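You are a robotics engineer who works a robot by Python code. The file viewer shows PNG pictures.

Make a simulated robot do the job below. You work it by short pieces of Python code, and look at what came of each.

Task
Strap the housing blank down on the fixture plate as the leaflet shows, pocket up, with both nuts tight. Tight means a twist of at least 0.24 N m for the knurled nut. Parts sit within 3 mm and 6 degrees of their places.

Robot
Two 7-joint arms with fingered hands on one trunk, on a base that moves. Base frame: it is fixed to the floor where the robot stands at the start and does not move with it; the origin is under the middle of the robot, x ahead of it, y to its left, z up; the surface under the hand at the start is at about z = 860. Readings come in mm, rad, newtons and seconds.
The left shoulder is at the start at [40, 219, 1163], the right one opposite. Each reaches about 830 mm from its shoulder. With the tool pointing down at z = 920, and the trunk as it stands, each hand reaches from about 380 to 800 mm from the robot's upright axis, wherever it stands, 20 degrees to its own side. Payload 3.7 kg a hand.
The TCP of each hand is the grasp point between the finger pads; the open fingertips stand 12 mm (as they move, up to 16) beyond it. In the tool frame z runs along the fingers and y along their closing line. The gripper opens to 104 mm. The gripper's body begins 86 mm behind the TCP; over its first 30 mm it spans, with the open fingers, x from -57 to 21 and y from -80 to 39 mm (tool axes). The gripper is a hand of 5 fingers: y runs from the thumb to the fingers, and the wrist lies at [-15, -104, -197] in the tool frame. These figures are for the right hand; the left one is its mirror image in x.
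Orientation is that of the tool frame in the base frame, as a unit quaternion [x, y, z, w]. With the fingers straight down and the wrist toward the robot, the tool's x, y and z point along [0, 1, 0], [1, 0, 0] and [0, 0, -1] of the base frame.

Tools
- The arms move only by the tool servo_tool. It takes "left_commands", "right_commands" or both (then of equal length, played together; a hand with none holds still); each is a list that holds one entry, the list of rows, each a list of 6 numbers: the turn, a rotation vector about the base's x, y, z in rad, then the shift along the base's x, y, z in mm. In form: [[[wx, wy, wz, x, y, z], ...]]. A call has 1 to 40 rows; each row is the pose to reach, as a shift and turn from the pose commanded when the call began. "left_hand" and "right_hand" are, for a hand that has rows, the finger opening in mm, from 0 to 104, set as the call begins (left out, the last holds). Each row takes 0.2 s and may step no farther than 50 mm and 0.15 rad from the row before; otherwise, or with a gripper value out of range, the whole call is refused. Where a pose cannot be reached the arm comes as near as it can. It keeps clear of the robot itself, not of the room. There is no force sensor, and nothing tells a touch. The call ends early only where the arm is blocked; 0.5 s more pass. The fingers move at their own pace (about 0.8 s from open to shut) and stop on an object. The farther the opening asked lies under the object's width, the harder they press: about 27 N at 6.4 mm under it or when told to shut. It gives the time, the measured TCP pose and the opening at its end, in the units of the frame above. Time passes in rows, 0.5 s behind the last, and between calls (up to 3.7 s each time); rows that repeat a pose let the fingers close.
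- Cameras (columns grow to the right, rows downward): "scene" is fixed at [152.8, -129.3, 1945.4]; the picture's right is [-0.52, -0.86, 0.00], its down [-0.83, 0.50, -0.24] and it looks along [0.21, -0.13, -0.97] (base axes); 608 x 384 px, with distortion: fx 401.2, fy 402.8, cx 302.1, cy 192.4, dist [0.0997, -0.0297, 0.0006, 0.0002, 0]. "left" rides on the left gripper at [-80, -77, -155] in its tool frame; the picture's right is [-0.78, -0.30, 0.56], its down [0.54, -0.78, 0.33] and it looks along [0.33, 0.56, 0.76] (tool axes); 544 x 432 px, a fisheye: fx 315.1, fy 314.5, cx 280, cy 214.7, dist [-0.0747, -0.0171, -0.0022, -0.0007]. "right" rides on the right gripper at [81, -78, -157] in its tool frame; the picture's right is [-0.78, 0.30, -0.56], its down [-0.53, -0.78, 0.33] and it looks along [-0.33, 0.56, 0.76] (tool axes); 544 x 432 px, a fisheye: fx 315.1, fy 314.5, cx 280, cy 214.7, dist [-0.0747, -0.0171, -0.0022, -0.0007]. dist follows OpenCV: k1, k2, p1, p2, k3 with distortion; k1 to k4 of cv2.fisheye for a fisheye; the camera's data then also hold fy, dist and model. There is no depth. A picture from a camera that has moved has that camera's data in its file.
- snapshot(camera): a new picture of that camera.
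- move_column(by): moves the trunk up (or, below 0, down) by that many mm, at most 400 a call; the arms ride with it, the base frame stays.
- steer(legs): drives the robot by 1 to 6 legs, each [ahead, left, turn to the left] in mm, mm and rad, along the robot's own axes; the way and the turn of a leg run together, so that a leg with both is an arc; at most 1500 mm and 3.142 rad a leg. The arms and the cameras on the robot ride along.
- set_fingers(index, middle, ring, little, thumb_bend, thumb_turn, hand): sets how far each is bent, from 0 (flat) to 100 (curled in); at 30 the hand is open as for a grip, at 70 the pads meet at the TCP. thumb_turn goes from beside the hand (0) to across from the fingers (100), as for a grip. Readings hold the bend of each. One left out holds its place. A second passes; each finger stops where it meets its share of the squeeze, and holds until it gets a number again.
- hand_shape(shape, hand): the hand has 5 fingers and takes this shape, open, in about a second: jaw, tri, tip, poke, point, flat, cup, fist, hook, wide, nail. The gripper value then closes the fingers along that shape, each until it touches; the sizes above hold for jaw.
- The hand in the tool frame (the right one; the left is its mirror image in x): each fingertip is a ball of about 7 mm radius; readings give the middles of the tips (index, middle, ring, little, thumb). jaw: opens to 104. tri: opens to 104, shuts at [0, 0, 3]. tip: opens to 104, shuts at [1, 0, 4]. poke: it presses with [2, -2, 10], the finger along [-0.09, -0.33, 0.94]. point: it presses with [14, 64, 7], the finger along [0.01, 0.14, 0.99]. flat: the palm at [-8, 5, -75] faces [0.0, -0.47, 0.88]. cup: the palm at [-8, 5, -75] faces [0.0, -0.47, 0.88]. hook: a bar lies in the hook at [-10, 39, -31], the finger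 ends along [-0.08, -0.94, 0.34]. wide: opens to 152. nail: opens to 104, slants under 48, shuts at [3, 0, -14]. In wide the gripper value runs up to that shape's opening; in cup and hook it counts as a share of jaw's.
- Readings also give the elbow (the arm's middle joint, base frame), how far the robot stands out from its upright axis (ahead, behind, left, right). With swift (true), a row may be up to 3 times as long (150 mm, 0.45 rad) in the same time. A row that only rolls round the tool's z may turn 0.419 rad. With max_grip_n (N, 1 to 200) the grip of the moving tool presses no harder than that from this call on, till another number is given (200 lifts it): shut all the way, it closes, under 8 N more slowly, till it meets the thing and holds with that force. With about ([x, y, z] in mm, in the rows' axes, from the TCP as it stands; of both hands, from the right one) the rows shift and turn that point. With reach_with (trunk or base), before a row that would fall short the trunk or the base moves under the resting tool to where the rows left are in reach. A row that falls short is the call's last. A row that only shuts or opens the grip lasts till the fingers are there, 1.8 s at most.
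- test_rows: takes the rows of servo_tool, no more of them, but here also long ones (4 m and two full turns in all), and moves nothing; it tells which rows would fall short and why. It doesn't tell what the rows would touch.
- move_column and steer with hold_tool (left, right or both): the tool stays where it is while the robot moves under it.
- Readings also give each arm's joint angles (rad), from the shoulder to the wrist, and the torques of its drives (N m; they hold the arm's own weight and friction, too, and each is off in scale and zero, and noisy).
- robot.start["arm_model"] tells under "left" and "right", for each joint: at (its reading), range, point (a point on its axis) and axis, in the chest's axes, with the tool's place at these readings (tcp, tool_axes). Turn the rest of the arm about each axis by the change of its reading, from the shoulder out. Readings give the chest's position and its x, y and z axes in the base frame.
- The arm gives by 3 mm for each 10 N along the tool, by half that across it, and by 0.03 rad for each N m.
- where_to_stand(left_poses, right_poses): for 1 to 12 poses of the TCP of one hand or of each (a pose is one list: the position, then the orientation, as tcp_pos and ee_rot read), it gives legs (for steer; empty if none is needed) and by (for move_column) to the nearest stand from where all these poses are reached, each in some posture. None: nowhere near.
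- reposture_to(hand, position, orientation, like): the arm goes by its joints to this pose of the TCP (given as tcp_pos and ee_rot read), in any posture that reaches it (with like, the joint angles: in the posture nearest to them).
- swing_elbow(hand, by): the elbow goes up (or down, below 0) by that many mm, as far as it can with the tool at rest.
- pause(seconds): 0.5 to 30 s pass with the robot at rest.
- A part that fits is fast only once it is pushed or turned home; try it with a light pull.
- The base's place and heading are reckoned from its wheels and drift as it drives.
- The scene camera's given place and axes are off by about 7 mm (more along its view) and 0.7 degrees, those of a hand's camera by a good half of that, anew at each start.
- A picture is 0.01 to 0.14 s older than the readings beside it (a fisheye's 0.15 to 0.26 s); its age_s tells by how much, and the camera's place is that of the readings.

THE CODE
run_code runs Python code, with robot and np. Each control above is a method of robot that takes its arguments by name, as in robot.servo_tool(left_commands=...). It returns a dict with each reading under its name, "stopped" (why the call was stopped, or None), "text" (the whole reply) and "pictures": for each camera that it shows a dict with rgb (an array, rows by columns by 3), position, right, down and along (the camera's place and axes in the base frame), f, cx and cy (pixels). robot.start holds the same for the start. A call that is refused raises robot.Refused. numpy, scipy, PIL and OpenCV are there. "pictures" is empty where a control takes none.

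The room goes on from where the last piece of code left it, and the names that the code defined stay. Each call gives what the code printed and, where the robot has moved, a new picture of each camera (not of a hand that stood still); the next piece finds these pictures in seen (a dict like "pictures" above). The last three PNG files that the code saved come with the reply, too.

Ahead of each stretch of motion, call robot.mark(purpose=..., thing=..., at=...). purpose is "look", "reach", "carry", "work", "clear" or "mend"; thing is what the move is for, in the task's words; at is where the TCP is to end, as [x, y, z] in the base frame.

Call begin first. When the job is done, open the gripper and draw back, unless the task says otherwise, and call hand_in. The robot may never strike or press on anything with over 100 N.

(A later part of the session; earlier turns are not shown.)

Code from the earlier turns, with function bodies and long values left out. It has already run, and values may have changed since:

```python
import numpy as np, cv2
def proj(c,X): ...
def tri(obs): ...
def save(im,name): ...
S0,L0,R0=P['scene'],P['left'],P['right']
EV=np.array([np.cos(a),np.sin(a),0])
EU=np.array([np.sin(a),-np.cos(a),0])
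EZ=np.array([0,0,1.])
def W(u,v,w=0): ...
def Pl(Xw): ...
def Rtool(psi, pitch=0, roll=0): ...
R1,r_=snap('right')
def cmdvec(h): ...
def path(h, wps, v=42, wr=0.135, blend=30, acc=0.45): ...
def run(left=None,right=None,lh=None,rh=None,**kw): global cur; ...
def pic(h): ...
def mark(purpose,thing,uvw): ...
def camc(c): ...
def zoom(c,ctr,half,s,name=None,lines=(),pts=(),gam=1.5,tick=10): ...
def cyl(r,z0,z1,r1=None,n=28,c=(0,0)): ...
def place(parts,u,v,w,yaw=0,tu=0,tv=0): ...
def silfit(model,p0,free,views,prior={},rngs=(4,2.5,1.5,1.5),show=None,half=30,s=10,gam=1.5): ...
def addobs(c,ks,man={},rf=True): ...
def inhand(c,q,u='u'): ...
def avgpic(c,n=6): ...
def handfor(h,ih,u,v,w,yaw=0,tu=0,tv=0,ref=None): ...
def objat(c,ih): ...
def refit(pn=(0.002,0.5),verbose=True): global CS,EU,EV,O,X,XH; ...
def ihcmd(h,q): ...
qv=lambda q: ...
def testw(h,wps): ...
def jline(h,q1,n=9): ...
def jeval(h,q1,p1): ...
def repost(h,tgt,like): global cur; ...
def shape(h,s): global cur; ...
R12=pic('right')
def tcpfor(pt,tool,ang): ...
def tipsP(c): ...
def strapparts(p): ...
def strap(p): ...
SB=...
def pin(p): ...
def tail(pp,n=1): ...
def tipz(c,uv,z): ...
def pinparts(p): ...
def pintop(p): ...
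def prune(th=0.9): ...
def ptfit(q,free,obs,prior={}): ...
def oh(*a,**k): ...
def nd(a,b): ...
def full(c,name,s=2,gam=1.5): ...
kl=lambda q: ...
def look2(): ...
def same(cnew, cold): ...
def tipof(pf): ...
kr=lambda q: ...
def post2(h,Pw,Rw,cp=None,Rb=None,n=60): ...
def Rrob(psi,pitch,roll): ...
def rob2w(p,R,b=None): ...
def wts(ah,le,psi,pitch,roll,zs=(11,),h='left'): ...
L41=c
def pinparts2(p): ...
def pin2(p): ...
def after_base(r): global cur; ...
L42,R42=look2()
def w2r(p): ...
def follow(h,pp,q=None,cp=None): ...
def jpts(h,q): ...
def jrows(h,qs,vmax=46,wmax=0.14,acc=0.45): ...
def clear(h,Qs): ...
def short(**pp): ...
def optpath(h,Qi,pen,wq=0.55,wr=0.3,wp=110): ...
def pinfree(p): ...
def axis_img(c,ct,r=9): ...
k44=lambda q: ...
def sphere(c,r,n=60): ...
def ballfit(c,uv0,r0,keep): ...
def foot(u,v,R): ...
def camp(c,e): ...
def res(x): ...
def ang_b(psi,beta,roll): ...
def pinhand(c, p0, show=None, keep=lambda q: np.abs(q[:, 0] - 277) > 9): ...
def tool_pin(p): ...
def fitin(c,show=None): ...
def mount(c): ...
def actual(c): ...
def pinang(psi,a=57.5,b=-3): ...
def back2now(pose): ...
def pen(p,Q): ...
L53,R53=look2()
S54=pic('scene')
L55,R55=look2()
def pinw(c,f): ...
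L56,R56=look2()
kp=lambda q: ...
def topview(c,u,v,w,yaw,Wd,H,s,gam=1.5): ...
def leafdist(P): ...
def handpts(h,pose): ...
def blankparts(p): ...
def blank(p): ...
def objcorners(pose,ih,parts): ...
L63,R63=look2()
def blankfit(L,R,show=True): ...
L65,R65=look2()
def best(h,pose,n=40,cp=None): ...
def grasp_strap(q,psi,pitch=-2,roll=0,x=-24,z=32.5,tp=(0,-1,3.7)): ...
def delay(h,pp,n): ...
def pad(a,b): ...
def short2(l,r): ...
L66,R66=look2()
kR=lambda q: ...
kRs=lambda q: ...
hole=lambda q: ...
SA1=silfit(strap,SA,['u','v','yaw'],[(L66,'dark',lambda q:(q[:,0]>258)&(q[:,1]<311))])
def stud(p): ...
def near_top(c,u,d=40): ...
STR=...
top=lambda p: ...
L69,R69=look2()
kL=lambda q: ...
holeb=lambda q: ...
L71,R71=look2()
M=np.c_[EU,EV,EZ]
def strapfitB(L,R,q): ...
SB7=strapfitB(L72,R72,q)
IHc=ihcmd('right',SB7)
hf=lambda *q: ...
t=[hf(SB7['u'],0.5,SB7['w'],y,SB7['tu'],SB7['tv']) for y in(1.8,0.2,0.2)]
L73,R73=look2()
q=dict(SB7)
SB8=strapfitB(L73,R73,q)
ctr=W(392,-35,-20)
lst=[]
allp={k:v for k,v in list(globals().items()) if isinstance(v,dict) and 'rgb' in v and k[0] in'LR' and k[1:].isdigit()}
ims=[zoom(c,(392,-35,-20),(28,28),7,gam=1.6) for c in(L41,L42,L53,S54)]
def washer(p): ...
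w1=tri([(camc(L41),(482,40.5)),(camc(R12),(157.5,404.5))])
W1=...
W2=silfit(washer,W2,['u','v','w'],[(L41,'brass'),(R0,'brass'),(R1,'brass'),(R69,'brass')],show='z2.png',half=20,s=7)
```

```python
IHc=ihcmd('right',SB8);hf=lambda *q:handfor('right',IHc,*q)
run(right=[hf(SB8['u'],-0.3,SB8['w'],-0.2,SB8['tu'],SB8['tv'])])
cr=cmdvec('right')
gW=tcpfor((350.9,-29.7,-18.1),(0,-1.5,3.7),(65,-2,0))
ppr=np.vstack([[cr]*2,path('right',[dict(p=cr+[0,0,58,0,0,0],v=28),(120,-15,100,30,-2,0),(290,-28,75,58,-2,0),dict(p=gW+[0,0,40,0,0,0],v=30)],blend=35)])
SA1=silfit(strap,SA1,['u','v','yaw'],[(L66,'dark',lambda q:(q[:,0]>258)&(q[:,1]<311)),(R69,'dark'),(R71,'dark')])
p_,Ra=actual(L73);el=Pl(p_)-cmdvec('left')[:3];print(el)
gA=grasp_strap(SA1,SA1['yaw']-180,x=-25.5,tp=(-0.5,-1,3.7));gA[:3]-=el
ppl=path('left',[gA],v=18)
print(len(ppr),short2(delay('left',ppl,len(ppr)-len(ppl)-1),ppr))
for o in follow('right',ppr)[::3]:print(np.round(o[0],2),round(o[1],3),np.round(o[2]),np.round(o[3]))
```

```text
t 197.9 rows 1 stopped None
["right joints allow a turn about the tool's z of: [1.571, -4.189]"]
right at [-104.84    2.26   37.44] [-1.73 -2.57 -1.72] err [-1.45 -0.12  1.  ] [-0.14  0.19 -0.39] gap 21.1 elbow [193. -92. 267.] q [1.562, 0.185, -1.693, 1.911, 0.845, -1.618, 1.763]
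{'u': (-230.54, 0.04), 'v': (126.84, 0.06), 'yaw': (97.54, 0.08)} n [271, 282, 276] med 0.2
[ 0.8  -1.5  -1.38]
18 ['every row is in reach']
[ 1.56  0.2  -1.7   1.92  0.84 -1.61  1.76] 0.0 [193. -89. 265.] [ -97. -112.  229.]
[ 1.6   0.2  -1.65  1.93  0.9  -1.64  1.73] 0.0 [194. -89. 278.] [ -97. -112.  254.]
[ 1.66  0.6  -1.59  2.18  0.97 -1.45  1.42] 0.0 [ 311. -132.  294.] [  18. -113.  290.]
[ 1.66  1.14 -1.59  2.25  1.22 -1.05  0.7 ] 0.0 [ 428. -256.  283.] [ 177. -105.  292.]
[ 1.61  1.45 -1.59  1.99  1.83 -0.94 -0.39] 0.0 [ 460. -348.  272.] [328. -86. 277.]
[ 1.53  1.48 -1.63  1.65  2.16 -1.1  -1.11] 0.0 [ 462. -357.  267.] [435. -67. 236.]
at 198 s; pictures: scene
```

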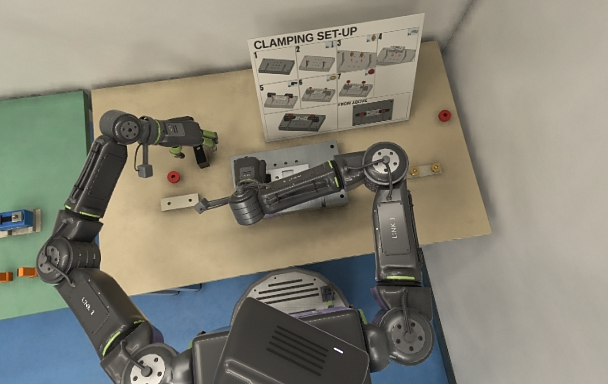

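```python
mark('reach','strap',gA)
run(left=tail(delay('left',ppl,len(ppr)-len(ppl)-1),2),right=tail(ppr),lh=42,rh=44)
L74,R74=look2();print(L74['tips'][[0,1,4]])
kLs=lambda q:(q[:,0]>297)&(q[:,1]<300)&~((q[:,0]<322)&(q[:,1]>285))|((q[:,0]>238)&(q[:,0]<246)&(q[:,1]<282))
SA2=silfit(strap,SA1,['u','v','yaw'],[(L74,'dark',kLs)],show='z.png',half=75,s=6,gam=2,prior={'yaw':1});print(inhand(L74,SA2)[0]);full(R74,'r.png')
```

```text
t 203.5 rows 19 stopped None
["left joints allow a turn about the tool's z of: [1.222, -4.014]", "right joints allow a turn about the tool's z of: [3.491, -2.269]"]
left at [-227.85  104.02    0.74] [-82.41  -2.3    0.03] err [-0.66  0.36 -0.57] [ 0.07 -0.3   0.05] gap 41.5 elbow [-469. -160.  172.] q [1.154, 0.675, -1.093, 1.288, 1.758, -1.255, -0.977]
right at [346.77 -29.34  25.54] [64.78 -2.11  0.02] err [-2.89 -0.22 -0.11] [ 0.03  0.1  -0.22] gap 44.8 elbow [ 463. -357.  262.] q [1.379, 1.466, -1.52, 1.576, 2.192, -1.124, -1.222]
[[ -8.   28.1   3.6]
 [  8.8  27.9   2.9]
 [  0.  -29.3   3. ]]
{'u': (-232.41, 0.15), 'v': (125.81, 0.07), 'yaw': (97.72, 0.26)} n [113] med 0.1
[24.54 -4.93 36.98]
at 204 s; pictures: scene, right, left, z.png, r.png
```

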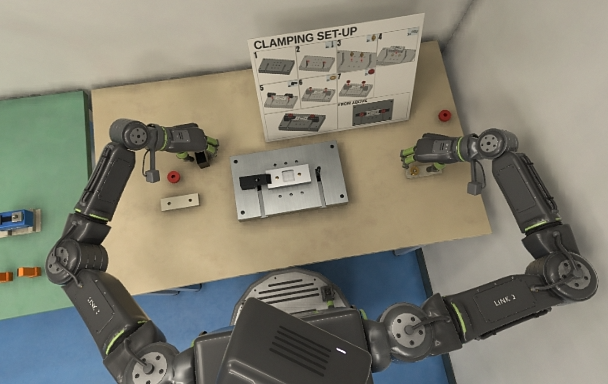

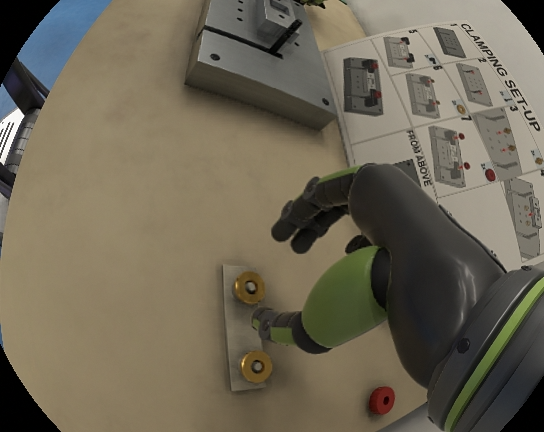

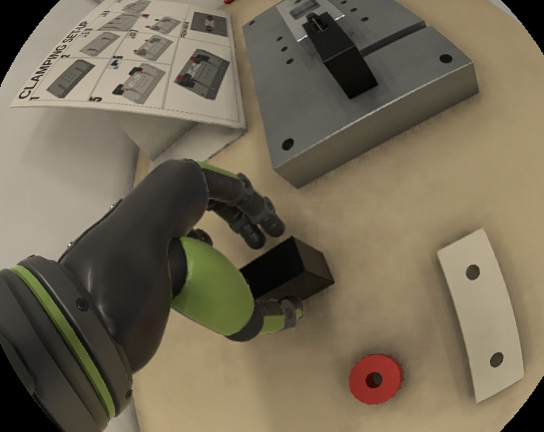

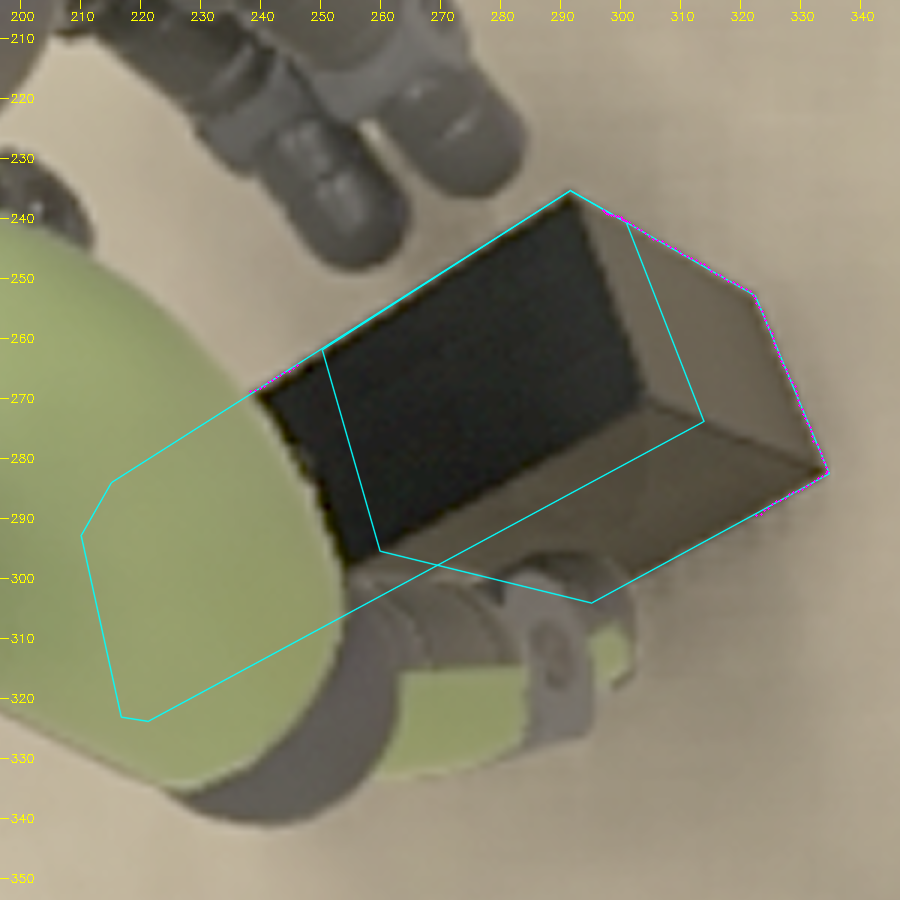

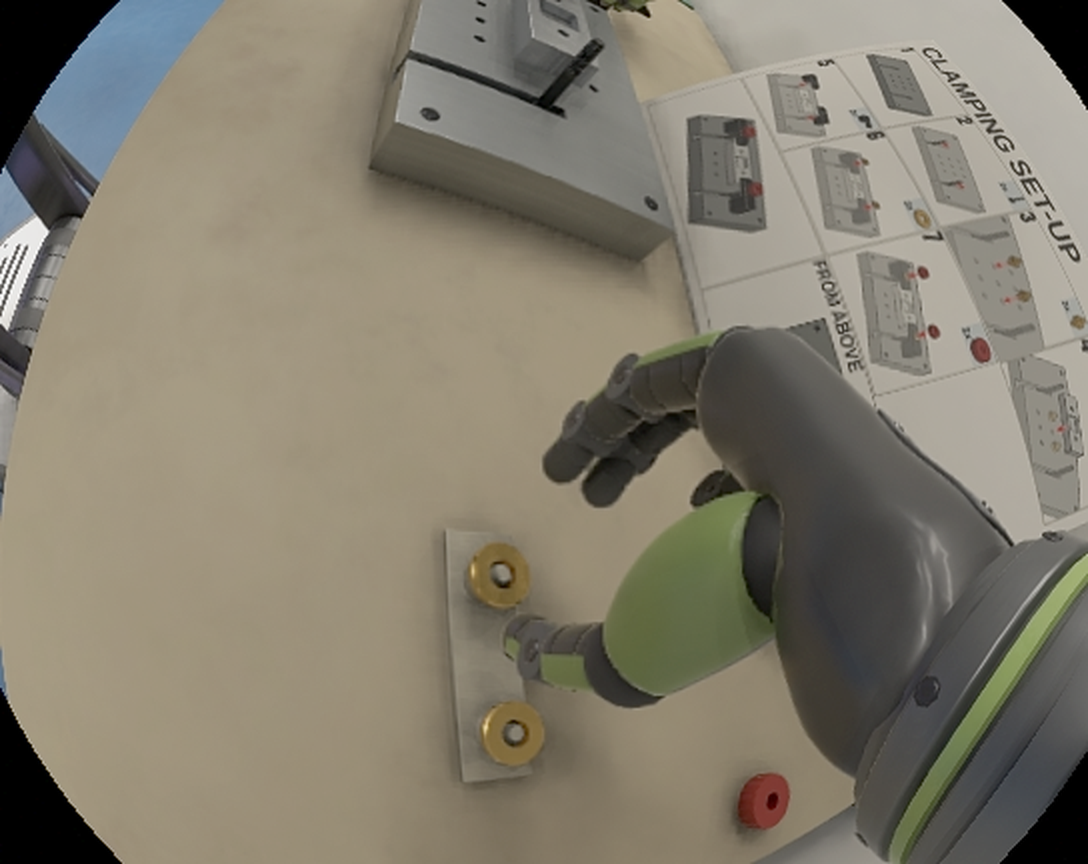

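```python
c0=cmdvec('left');sh=M.T@Rtool(*c0[3:])@[0,-2.2,0];sh[2]=0
run(left=[c0+np.r_[sh,0,0,0]],lh=34)
run(left=[cmdvec('left')],lh=0,max_grip_n=14)
L75=pic('left');avgpic(L75,4);print(L75['tips'][[0,1,4]])
addobs(L75,['FL','BL','bl','bc','fl'],{},rf=False);addobs(R74,['FR','BR','fr','fc'],{},rf=False);refit(verbose=False);M=np.c_[EU,EV,EZ]
SA3=silfit(strap,SA2,['u','v','yaw'],[(L75,'dark',kLs)],show='z.png',half=75,s=6,gam=2,prior={'yaw':1});IHa=inhand(L75,SA3);print(IHa[0])
q=dict(SB8);q.update(yaw=0,v=0,tu=0,tv=0,w=0)
SBf=silfit(strap,q,['u','v','yaw'],[(L75,'dark',lambda q:q[:,1]>30),(L74,'dark',lambda q:q[:,1]>30)],show='z2.png',half=50,s=6,gam=2)
STR=silfit(stud,STR,['u','v','h','tu','tv'],[(L55,'dark',near_top(L55,82,50)),(L56,'dark',near_top(L56,82,50)),(L63,'dark',near_top(L63,82,30)),(L65,'dark',near_top(L65,82,30)),(R74,'dark',near_top(R74,82,50))],prior={'tu':1.5,'tv':1.5});print(top(STR))
```

```text
t 204.2 rows 1 stopped None
["left joints allow a turn about the tool's z of: [1.222, -4.014]"]
left at [-229.03  104.33    0.04] [-82.41  -2.3    0.03] err [ 0.34  0.95 -1.27] [ 0.07 -0.3   0.05] gap 33.2 elbow [-474. -160.  172.] q [1.15, 0.682, -1.091, 1.292, 1.759, -1.257, -0.981]
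t 205.6 rows 1 stopped None
["left joints allow a turn about the tool's z of: [1.222, -4.014]"]
left at [-228.27  104.29    0.24] [-82.41  -2.3    0.03] err [ 1.1   0.91 -1.07] [ 0.07 -0.3   0.05] gap 22.2 elbow [-472. -163.  172.] q [1.15, 0.682, -1.091, 1.292, 1.759, -1.255, -0.981]
[[ -9.3  17.6   4.5]
 [  8.8  17.8   3.6]
 [ -0.2 -18.    1.7]]
{'u': (-230.64, 0.15), 'v': (126.62, 0.07), 'yaw': (97.29, 0.28)} n [106] med 0.11
[24.28 -1.75 36.16]
{'u': (-81.2, 0.11), 'v': (-1.14, 0.18), 'yaw': (-2.21, 0.24)} n [225, 194] med 0.6
{'u': (81.97, 0.12), 'v': (-0.82, 0.17), 'h': (57.34, 0.09), 'tu': (-0.18, 0.24), 'tv': (-0.67, 0.16)} n [159, 171, 81, 99, 97] med 0.29
[81.3  -0.65 57.34]
at 206 s; pictures: scene, left, z.png, z2.png
```

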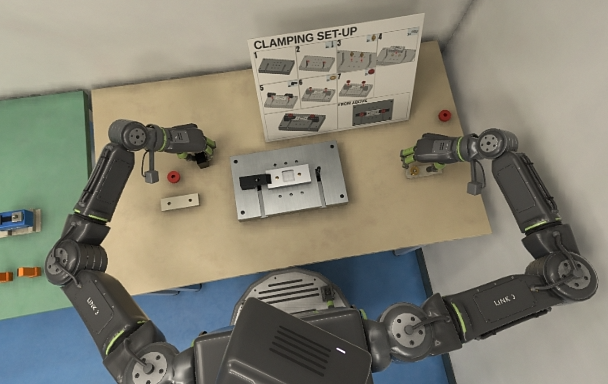

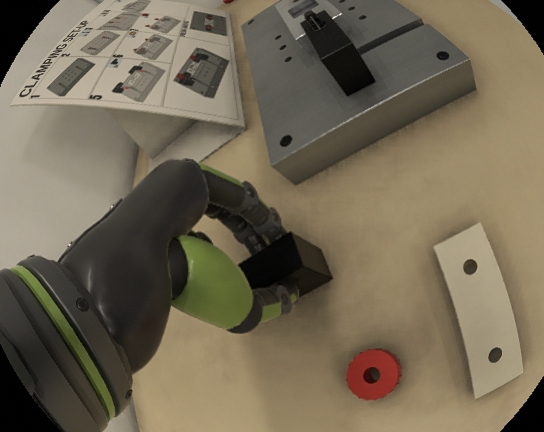

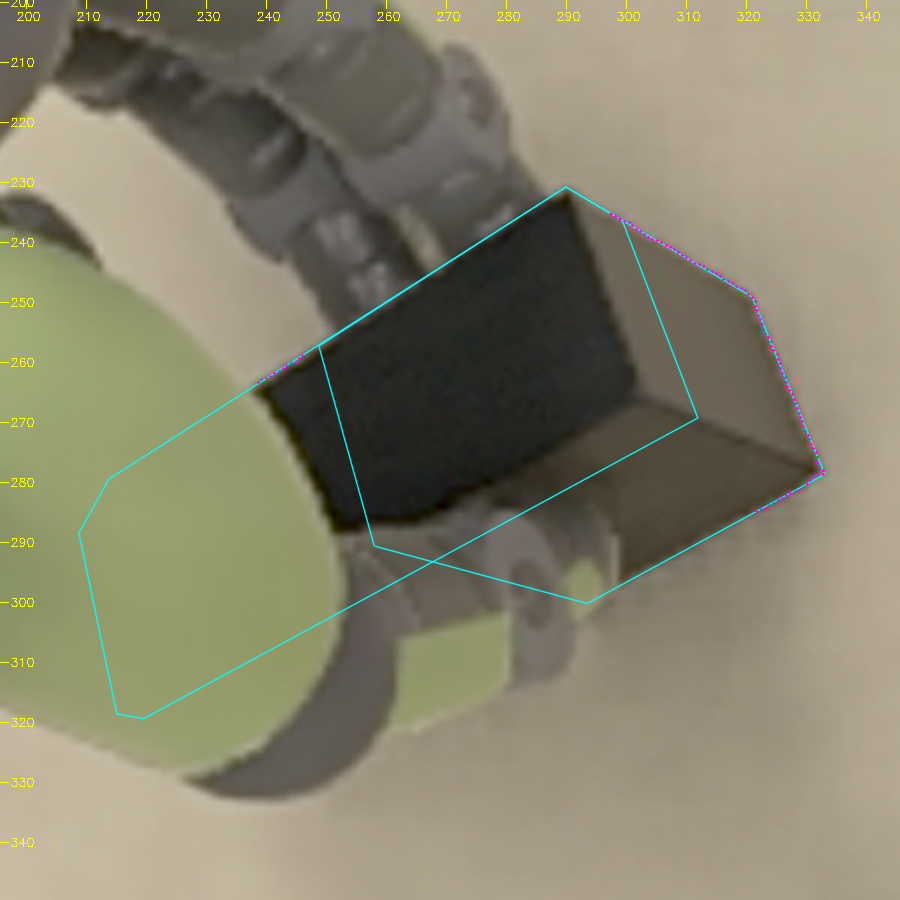

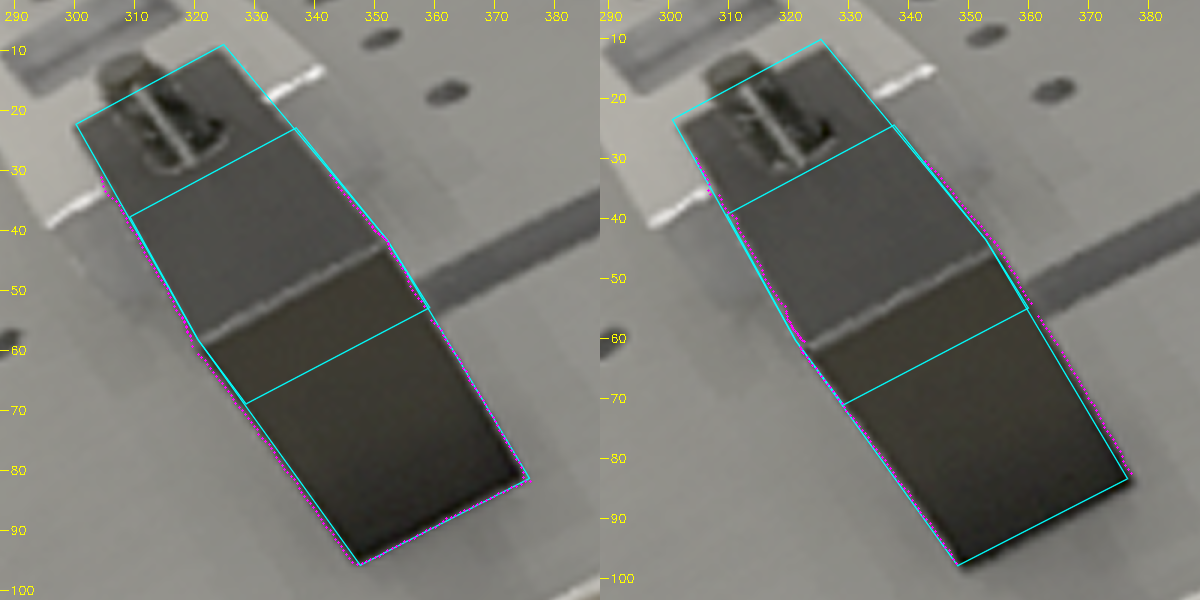

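```python
hf=lambda *q:handfor('left',IHa,*q)-[0,0.3,-0.8,0,0,0]
mark('carry','strap',hf(80.4,-0.6,0,180))
pp=tail(path('left',[dict(p=hf(-226,122,12,100),v=24),hf(-130,95,38,135),hf(30,72,42,172),hf(84,14,39,180),dict(p=hf(80.4,-0.65,32,180),v=10)],v=38,blend=28))
for p in pp:
    co=objcorners(p,IHa,strapparts(SB));hp=handpts('left',p);print(np.round(p[:4]),np.round(co.min(0)),np.round(co.max(0)[:2]),round(leafdist(co).min()),round(min(leafdist(v)[0] for v in hp.values())))
print(short(left=pp))
```

```text
[-228.  103.    6.  -82.] [-249.   80.  -30.] [-214.  164.] 169 158
[-226.  101.   22.  -81.] [-248.   78.  -15.] [-211.  162.] 168 159
[-216.   97.   44.  -78.] [-241.   74.    8.] [-200.  159.] 161 158
[-193.   93.   56.  -71.] [-225.   68.   20.] [-174.  153.] 143 146
[-170.   88.   61.  -63.] [-208.   63.   25.] [-149.  147.] 126 135
[-146.   84.   67.  -55.] [-190.   59.   31.] [-124.  140.] 110 126
[-121.   80.   72.  -48.] [-171.   55.   36.] [-98. 133.] 96 118
[-92.  77.  75. -40.] [-146.   53.   39.] [-68. 125.] 82 109
[-59.  75.  76. -33.] [-116.   52.   40.] [-34. 118.] 72 102
[-24.  73.  77. -25.] [-84.  52.  41.] [  0. 110.] 74 103
[ 10.  71.  78. -18.] [-51.  52.  42.] [ 34. 101.] 76 106
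[ 44.  67.  79. -10.] [-17.  50.  42.] [68. 90.] 81 110
[75. 47. 78. -5.] [15. 32. 42.] [98. 64.] 99 127
[99. 22. 76. -1.] [39.  9. 40.] [121.  36.] 121 148
[107.   7.  73.   0.] [47. -6. 36.] [128.  19.] 132 159
[105.   1.  70.   0.] [ 45. -12.  34.] [127.  13.] 136 163
[105.  -1.  69.   0.] [ 45. -13.  33.] [126.  12.] 137 164
[105.  -1.  69.   0.] [ 45. -13.  33.] [126.  12.] 137 164
every row is in reach
at 206 s; pictures: scene
```

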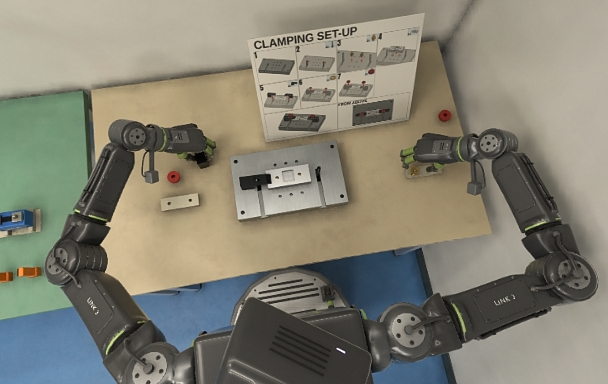

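```python
pp=tail(path('left',[dict(p=hf(-226,122,12,100),v=24),hf(-130,95,38,135),hf(40,76,42,172),hf(90,20,40,180),dict(p=hf(80.4,-0.65,32,180),v=11)],v=38,blend=26))
run(left=pp)
L76,R76=look2();full(L76,'l.png');zoom(R76,(290,45),(60,45),8,'r.png',gam=2);
```

```text
t 209.4 rows 18 stopped None
["left joints allow a turn about the tool's z of: [2.618, -0.524]"]
left at [105.12   0.75  69.21] [ 0.37 -2.61  0.14] err [0.43 1.37 0.22] [0.19 0.11 0.11] gap 21.7 elbow [-206.  -98.  248.] q [1.487, -0.19, -1.525, 1.51, 0.794, -1.702, 1.644]
r.png x0,y0,s 230 0 8
at 209 s; pictures: scene, left, l.png, r.png
```

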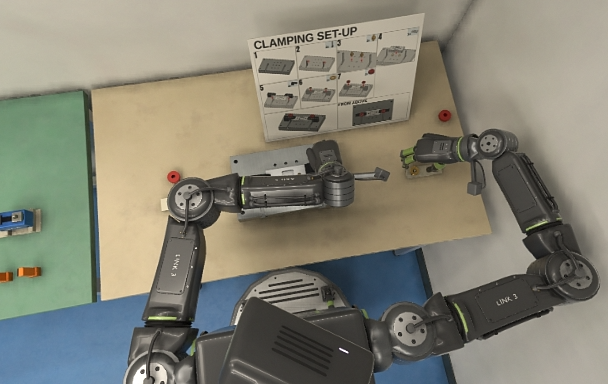

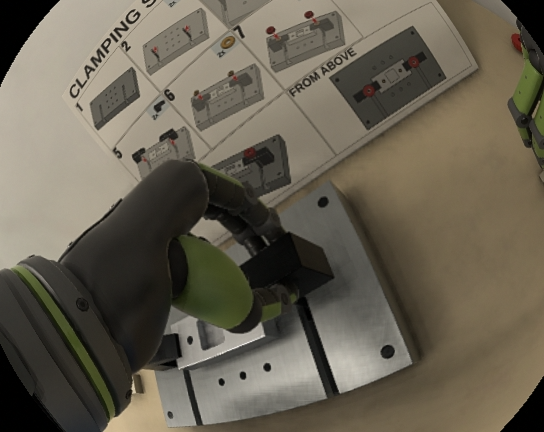

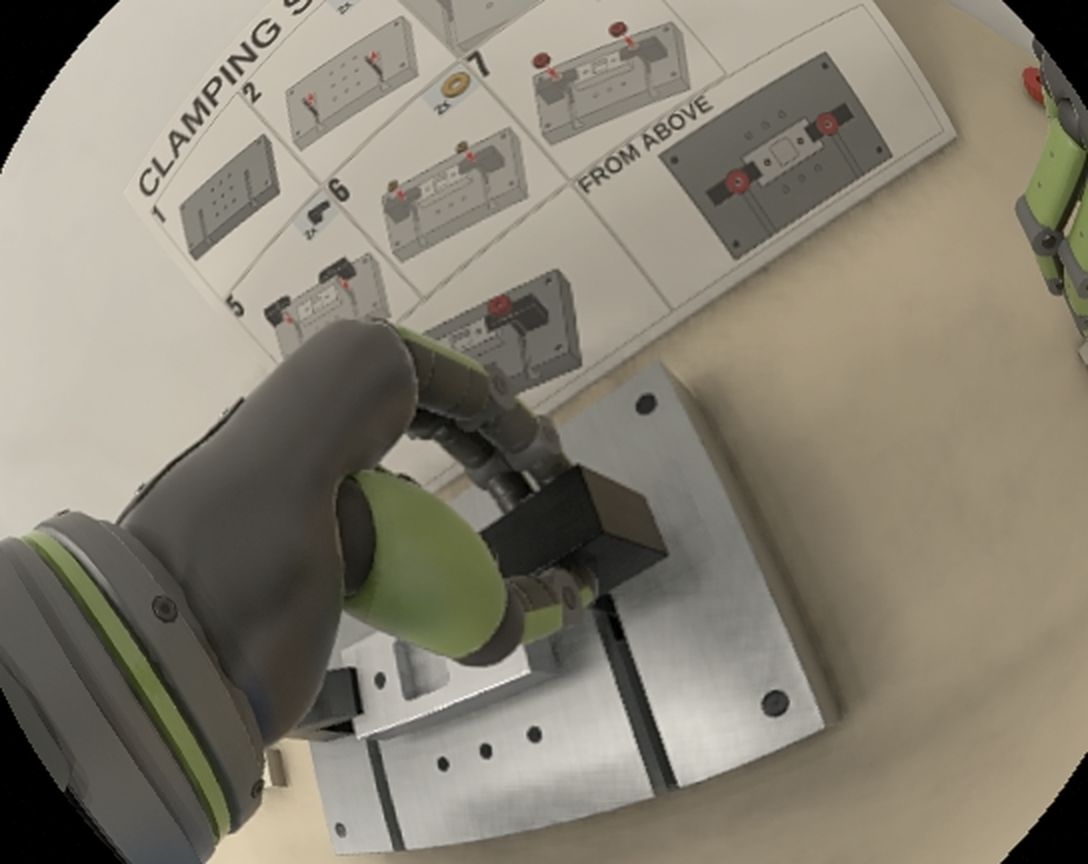

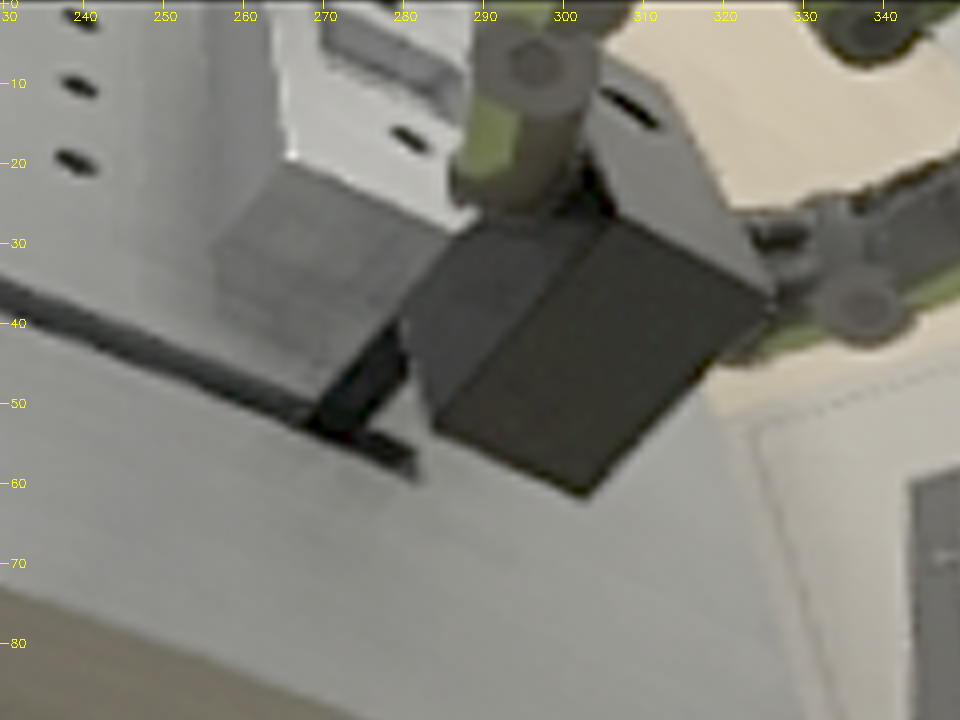

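```python
def strapfitA(L,R,q,dy=0):
    addobs(L,['FL','FR','BR','fl','fc','fr'],{},rf=False);addobs(R,['FR','BR','fr','fc'],{},rf=False);refit(verbose=False)
    g_=dict(SB);g_.update(objat(L,IHa));print('by hand',{k:round(float(g_[k]),2) for k in('u','v','w','yaw','tu','tv')});g_['yaw']%=360
    cc=camc(R);P=lambda pt:proj(cc,place([np.array([pt],float)],*qv(g_))[0][0])
    a=P((-46,0,0));b=P((-46,0,30));t=P((20,-12.5,42))
    kr=lambda q:(np.linalg.norm(q-a,axis=1)<19)|(np.linalg.norm(q-t,axis=1)<9)
    f=silfit(strap,g_,['u','v','w','yaw','tu','tv'],[(L,'dark',kLs),(R,'dark',kr)],prior={'tu':1,'tv':1,'yaw':1},show='z.png',half=70,s=5,gam=2.2);print(holeb(f),top(STR));return f
SA4=strapfitA(L76,R76,None);M=np.c_[EU,EV,EZ]
```

```text
by hand {'u': 81.16, 'v': 1.73, 'w': 32.4, 'yaw': -179.8, 'tu': 0.34, 'tv': 0.12}
{'u': (82.87, 0.11), 'v': (1.27, 0.34), 'w': (30.37, 0.18), 'yaw': (180.75, 0.4), 'tu': (-0.08, 0.48), 'tv': (-3.28, 0.24)} n [110, 75] med 0.1
[82.01  1.32 61.06] [81.3  -0.65 57.34]
at 209 s; pictures: z.png
```

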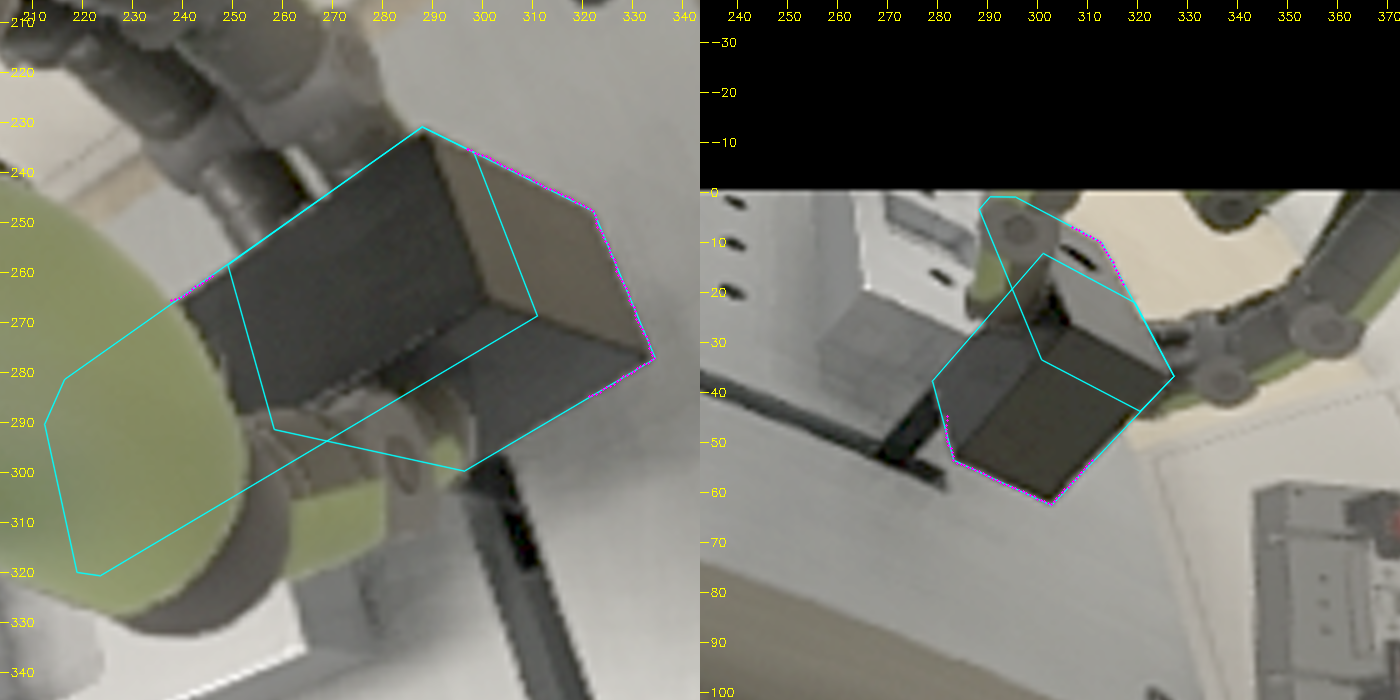

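```python
IHa=inhand(L76,SA4);IHc=ihcmd('left',SA4);hf=lambda *q:handfor('left',IHc,*q)
mark('work','strap',hf(80.4,-0.6,0,180))
run(left=[hf(81.4,0,30.5,180.3,0,-1.2)]+[hf(80.4,-0.65,w,180) for w in(29.5,27,23,19,17,17)])
L77,R77=look2();SA5=strapfitA(L77,R77,None);M=np.c_[EU,EV,EZ]
```

```text
t 211.0 rows 7 stopped None
["left joints allow a turn about the tool's z of: [2.443, -0.524]"]
left at [105.13  -0.57  53.1 ] [-0.06 -2.54  3.26] err [ 0.74  2.27 -1.2 ] [ 0.02 -0.05  0.41] gap 21.7 elbow [-195.  -98.  243.] q [1.471, -0.222, -1.56, 1.471, 0.785, -1.709, 1.618]
by hand {'u': 80.91, 'v': -2.47, 'w': 16.65, 'yaw': -179.89, 'tu': -0.37, 'tv': -0.14}
{'u': (81.02, 0.12), 'v': (-2.64, 0.33), 'w': (16.49, 0.2), 'yaw': (180.32, 0.37), 'tu': (-0.53, 0.49), 'tv': (-0.43, 0.26)} n [108, 76] med 0.1
[81.69 -2.35 47.18] [81.3  -0.65 57.34]
at 211 s; pictures: scene, left, z.png
```

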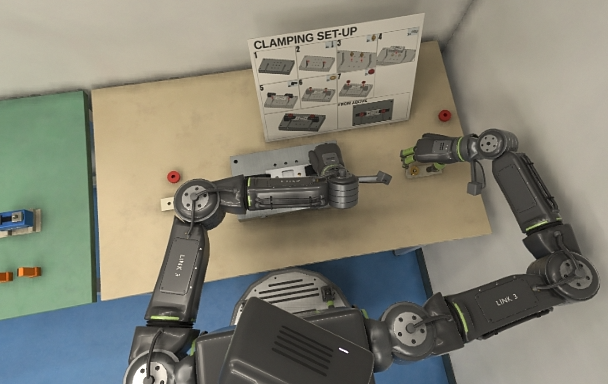

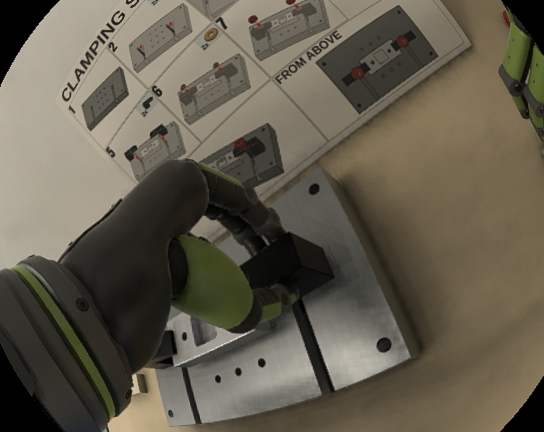

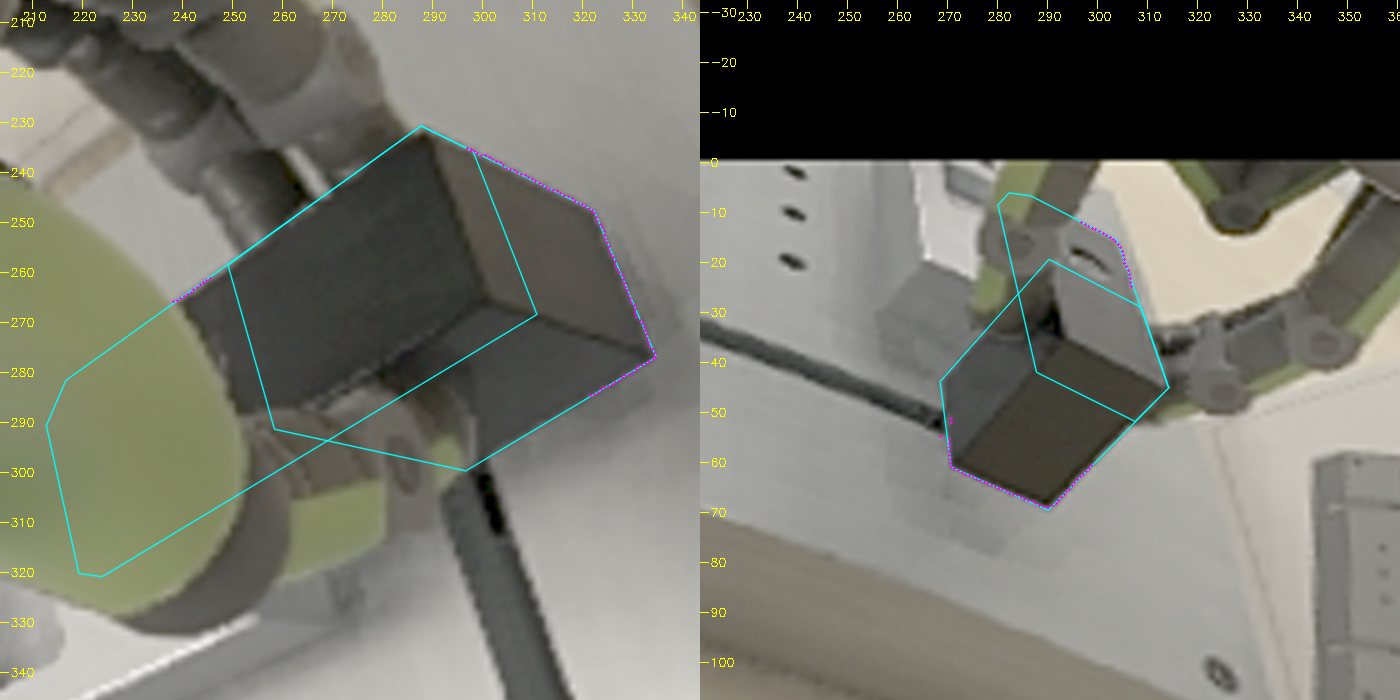

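```python
IHc=ihcmd('left',SA5);hf=lambda *q:handfor('left',IHc,*q)
run(left=[hf(81.0,v,w,180.3) for v,w in((-1.5,14),(-0.4,9.5),(0.3,5),(0.4,1.8),(0.4,-0.3),(0.4,-0.3))])
L78,R78=look2();SA6=strapfitA(L78,R78,None);M=np.c_[EU,EV,EZ];print(L78['tips'][[0,1,4]])
```

```text
t 212.5 rows 6 stopped None
["left joints allow a turn about the tool's z of: [2.443, -0.349]"]
left at [104.89   0.29  36.07] [-0.12 -3.12  3.7 ] err [ 0.22  0.55 -1.33] [ 0.08 -0.05  0.33] gap 22.7 elbow [-193. -101.  234.] q [1.447, -0.227, -1.59, 1.457, 0.756, -1.691, 1.627]
by hand {'u': 80.98, 'v': -0.42, 'w': 0.42, 'yaw': -179.86, 'tu': 0.12, 'tv': 0.23}
{'u': (81.16, 0.13), 'v': (-0.36, 0.36), 'w': (0.39, 0.27), 'yaw': (179.68, 0.41), 'tu': (0.54, 0.58), 'tv': (0.03, 0.34)} n [109, 72] med 0.1
[82.08 -0.66 31.07] [81.3  -0.65 57.34]
[[ -8.6  17.1   4.1]
 [  8.8  16.9   2.2]
 [  0.  -18.    2.7]]
at 213 s; pictures: scene, left, z.png
```

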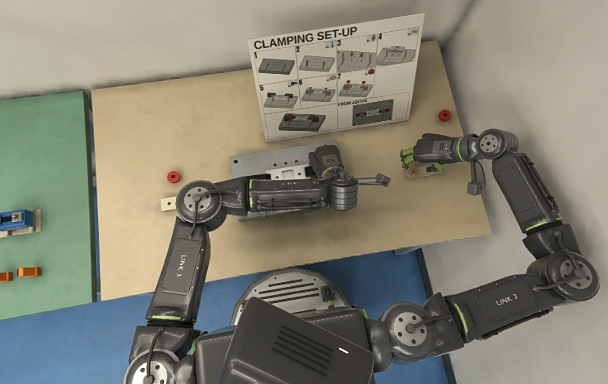

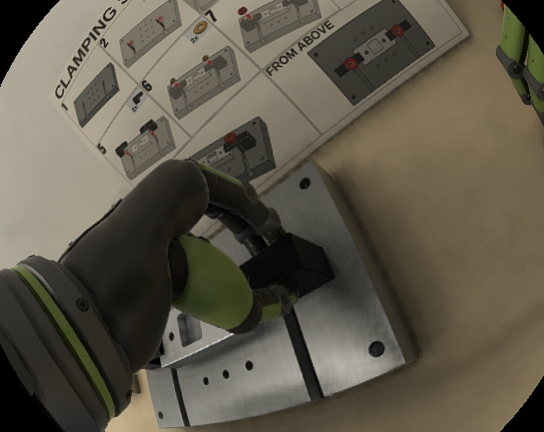

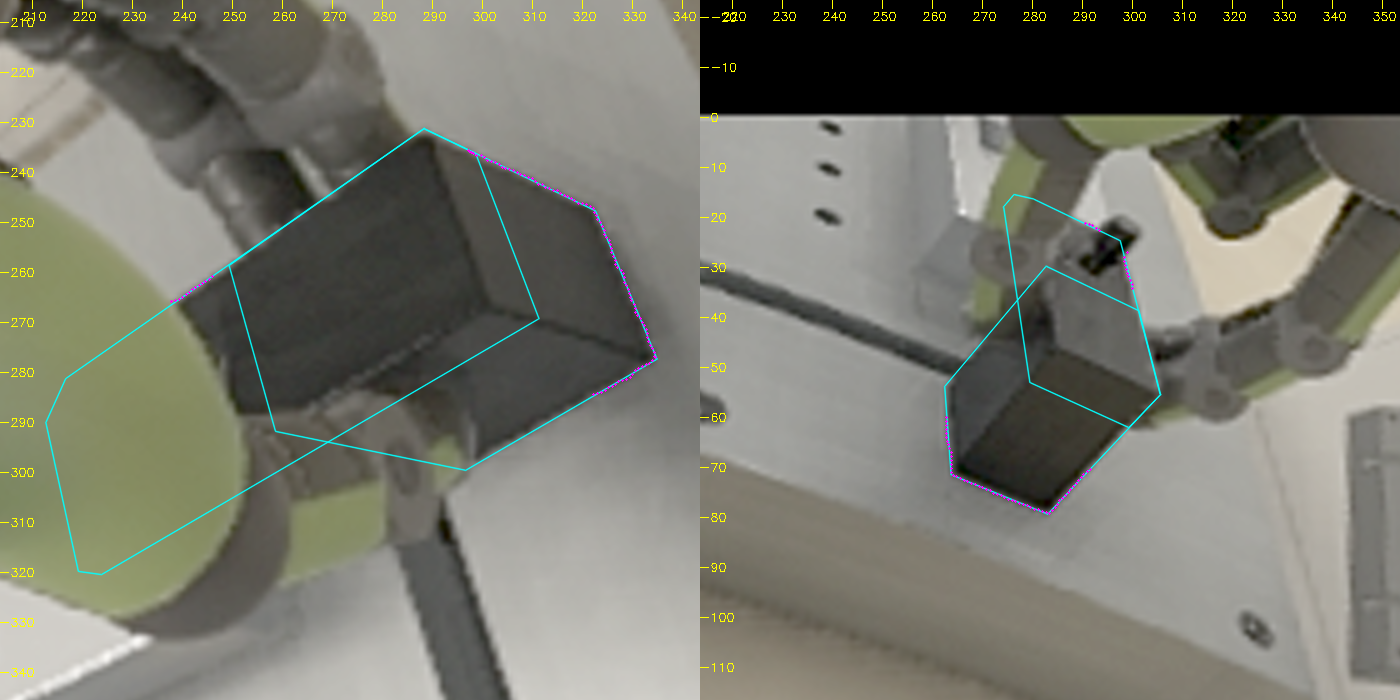

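```python
W1=silfit(washer,W1,['u','v','w','R','t'],[(L41,'brass'),(R12,'brass'),(R74,'brass'),(R76,'brass')],show='z.png',half=24,s=7,prior={'t':1.5})
W2.update(R=W1['R'],t=W1['t'],w=W1['w'])
W2=silfit(washer,W2,['u','v','w'],[(L41,'brass'),(R0,'brass'),(R1,'brass'),(R74,'brass'),(R76,'brass')])
def nut(p): return place([np.r_[cyl(p['R']-0.8,0,0.8,p['R']),cyl(p['R'],p['t']-0.8,p['t'],p['R']-0.8)]],p['u'],p['v'],p['w'],0,p.get('tu',0),p.get('tv',0))
NL=silfit(nut,dict(u=-311,v=65,w=-36.3,R=16,t=14),['u','v','R','t'],[(L66,'red'),(L75,'red'),(R69,'red'),(R71,'red'),(R66,'red')],show='z2.png',half=34,s=4)
NR=dict(NL);NR.update(u=474,v=117)
NR=silfit(nut,NR,['u','v'],[(R74,'red'),(R76,'red'),(S0,'red')])
avgpic(R78,6)
bi,ri=ballfit(R78,(281,232.5),9.6,np.arange(60,230,8));bm,rm=ballfit(R78,(299.5,244),9.6,np.arange(30,200,8));print(bi,ri,bm,rm,tipz(R78,bi,3.5),tipz(R78,bm,3.8),R78['tips'][[0,1,4]])
zoom(R78,(268,278),(50,58),8,'r.png',gam=2,pts=[bi,bm]);
```

```text
{'u': (349.9, 0.06), 'v': (-30.4, 0.11), 'w': (-18.58, 0.31), 'R': (12.42, 0.07), 't': (2.0, 0.37)} n [53, 94, 126, 126] med 0.3
{'u': (409.62, 0.07), 'v': (-30.4, 0.14), 'w': (-18.69, 0.25)} n [46, 59, 59, 126, 125] med 0.3
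{'u': (-311.27, 0.06), 'v': (65.96, 0.08), 'R': (15.82, 0.06), 't': (14.22, 0.2)} n [156, 155, 120, 132, 94] med 0.43
{'u': (477.11, 0.12), 'v': (122.04, 0.19)} n [109, 109, 48] med 0.4
[280.41 231.4 ] 9.803148672711218 [300.25 243.46] 9.993584797612332 [10.17 26.26  3.5 ] [-7.08 27.09  3.8 ] [[  8.3  29.2   4.6]
 [ -7.4  29.7   4.6]
 [  0.1 -30.    2.6]]
r.png x0,y0,s 218 220 8
at 213 s; pictures: z.png, z2.png, r.png
```

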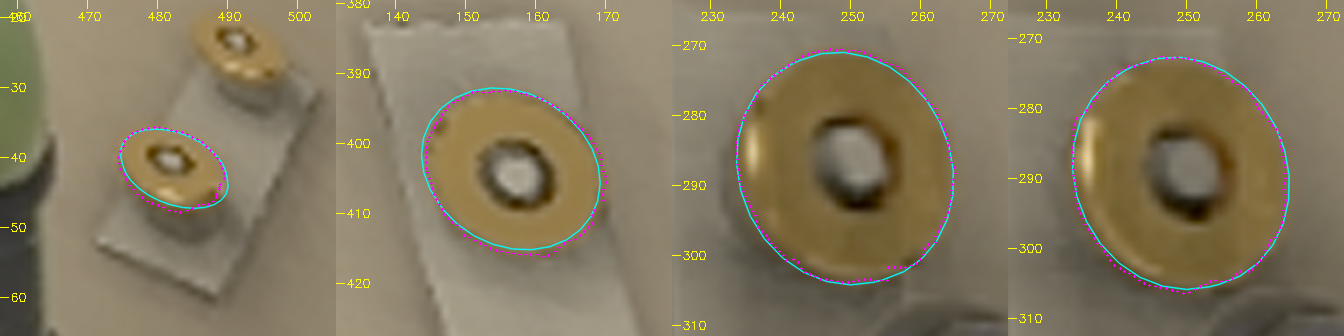

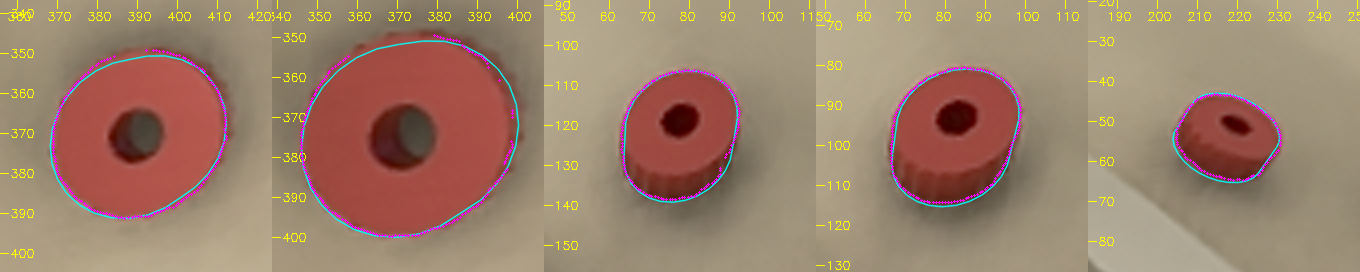

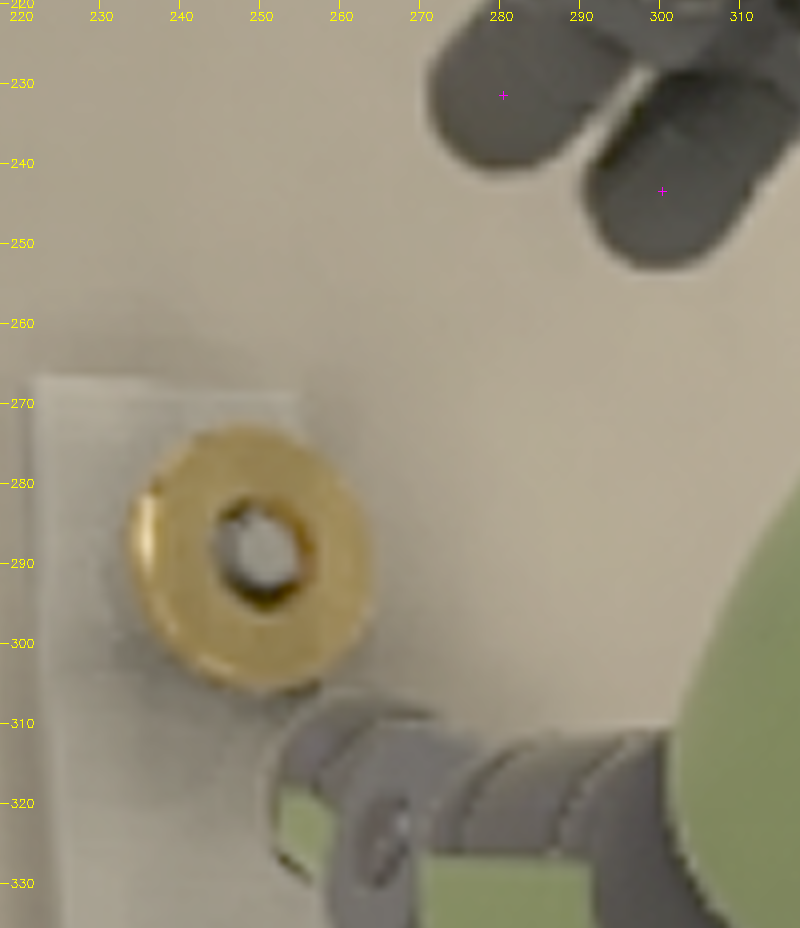

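```python
a=zoom(L55,(200,30),(30,36),8,gam=2,pts=[tuple(t) for t in tipsP(R55)]);b=zoom(R55,(275,280),(36,48),6,gam=2,pts=[tuple(t) for t in tipsP(R55)])
save(np.hstack([a,b]),'z.png')
a=zoom(R69,(185,100),(60,45),7,gam=2,pts=[tuple(t) for t in tipsP(L69)]);b=zoom(L69,(275,270),(45,70),4,gam=2,pts=[tuple(t) for t in tipsP(L69)])
save(np.hstack([a[:560],b]),'z2.png')
```

```text
at 213 s; pictures: z.png, z2.png
```

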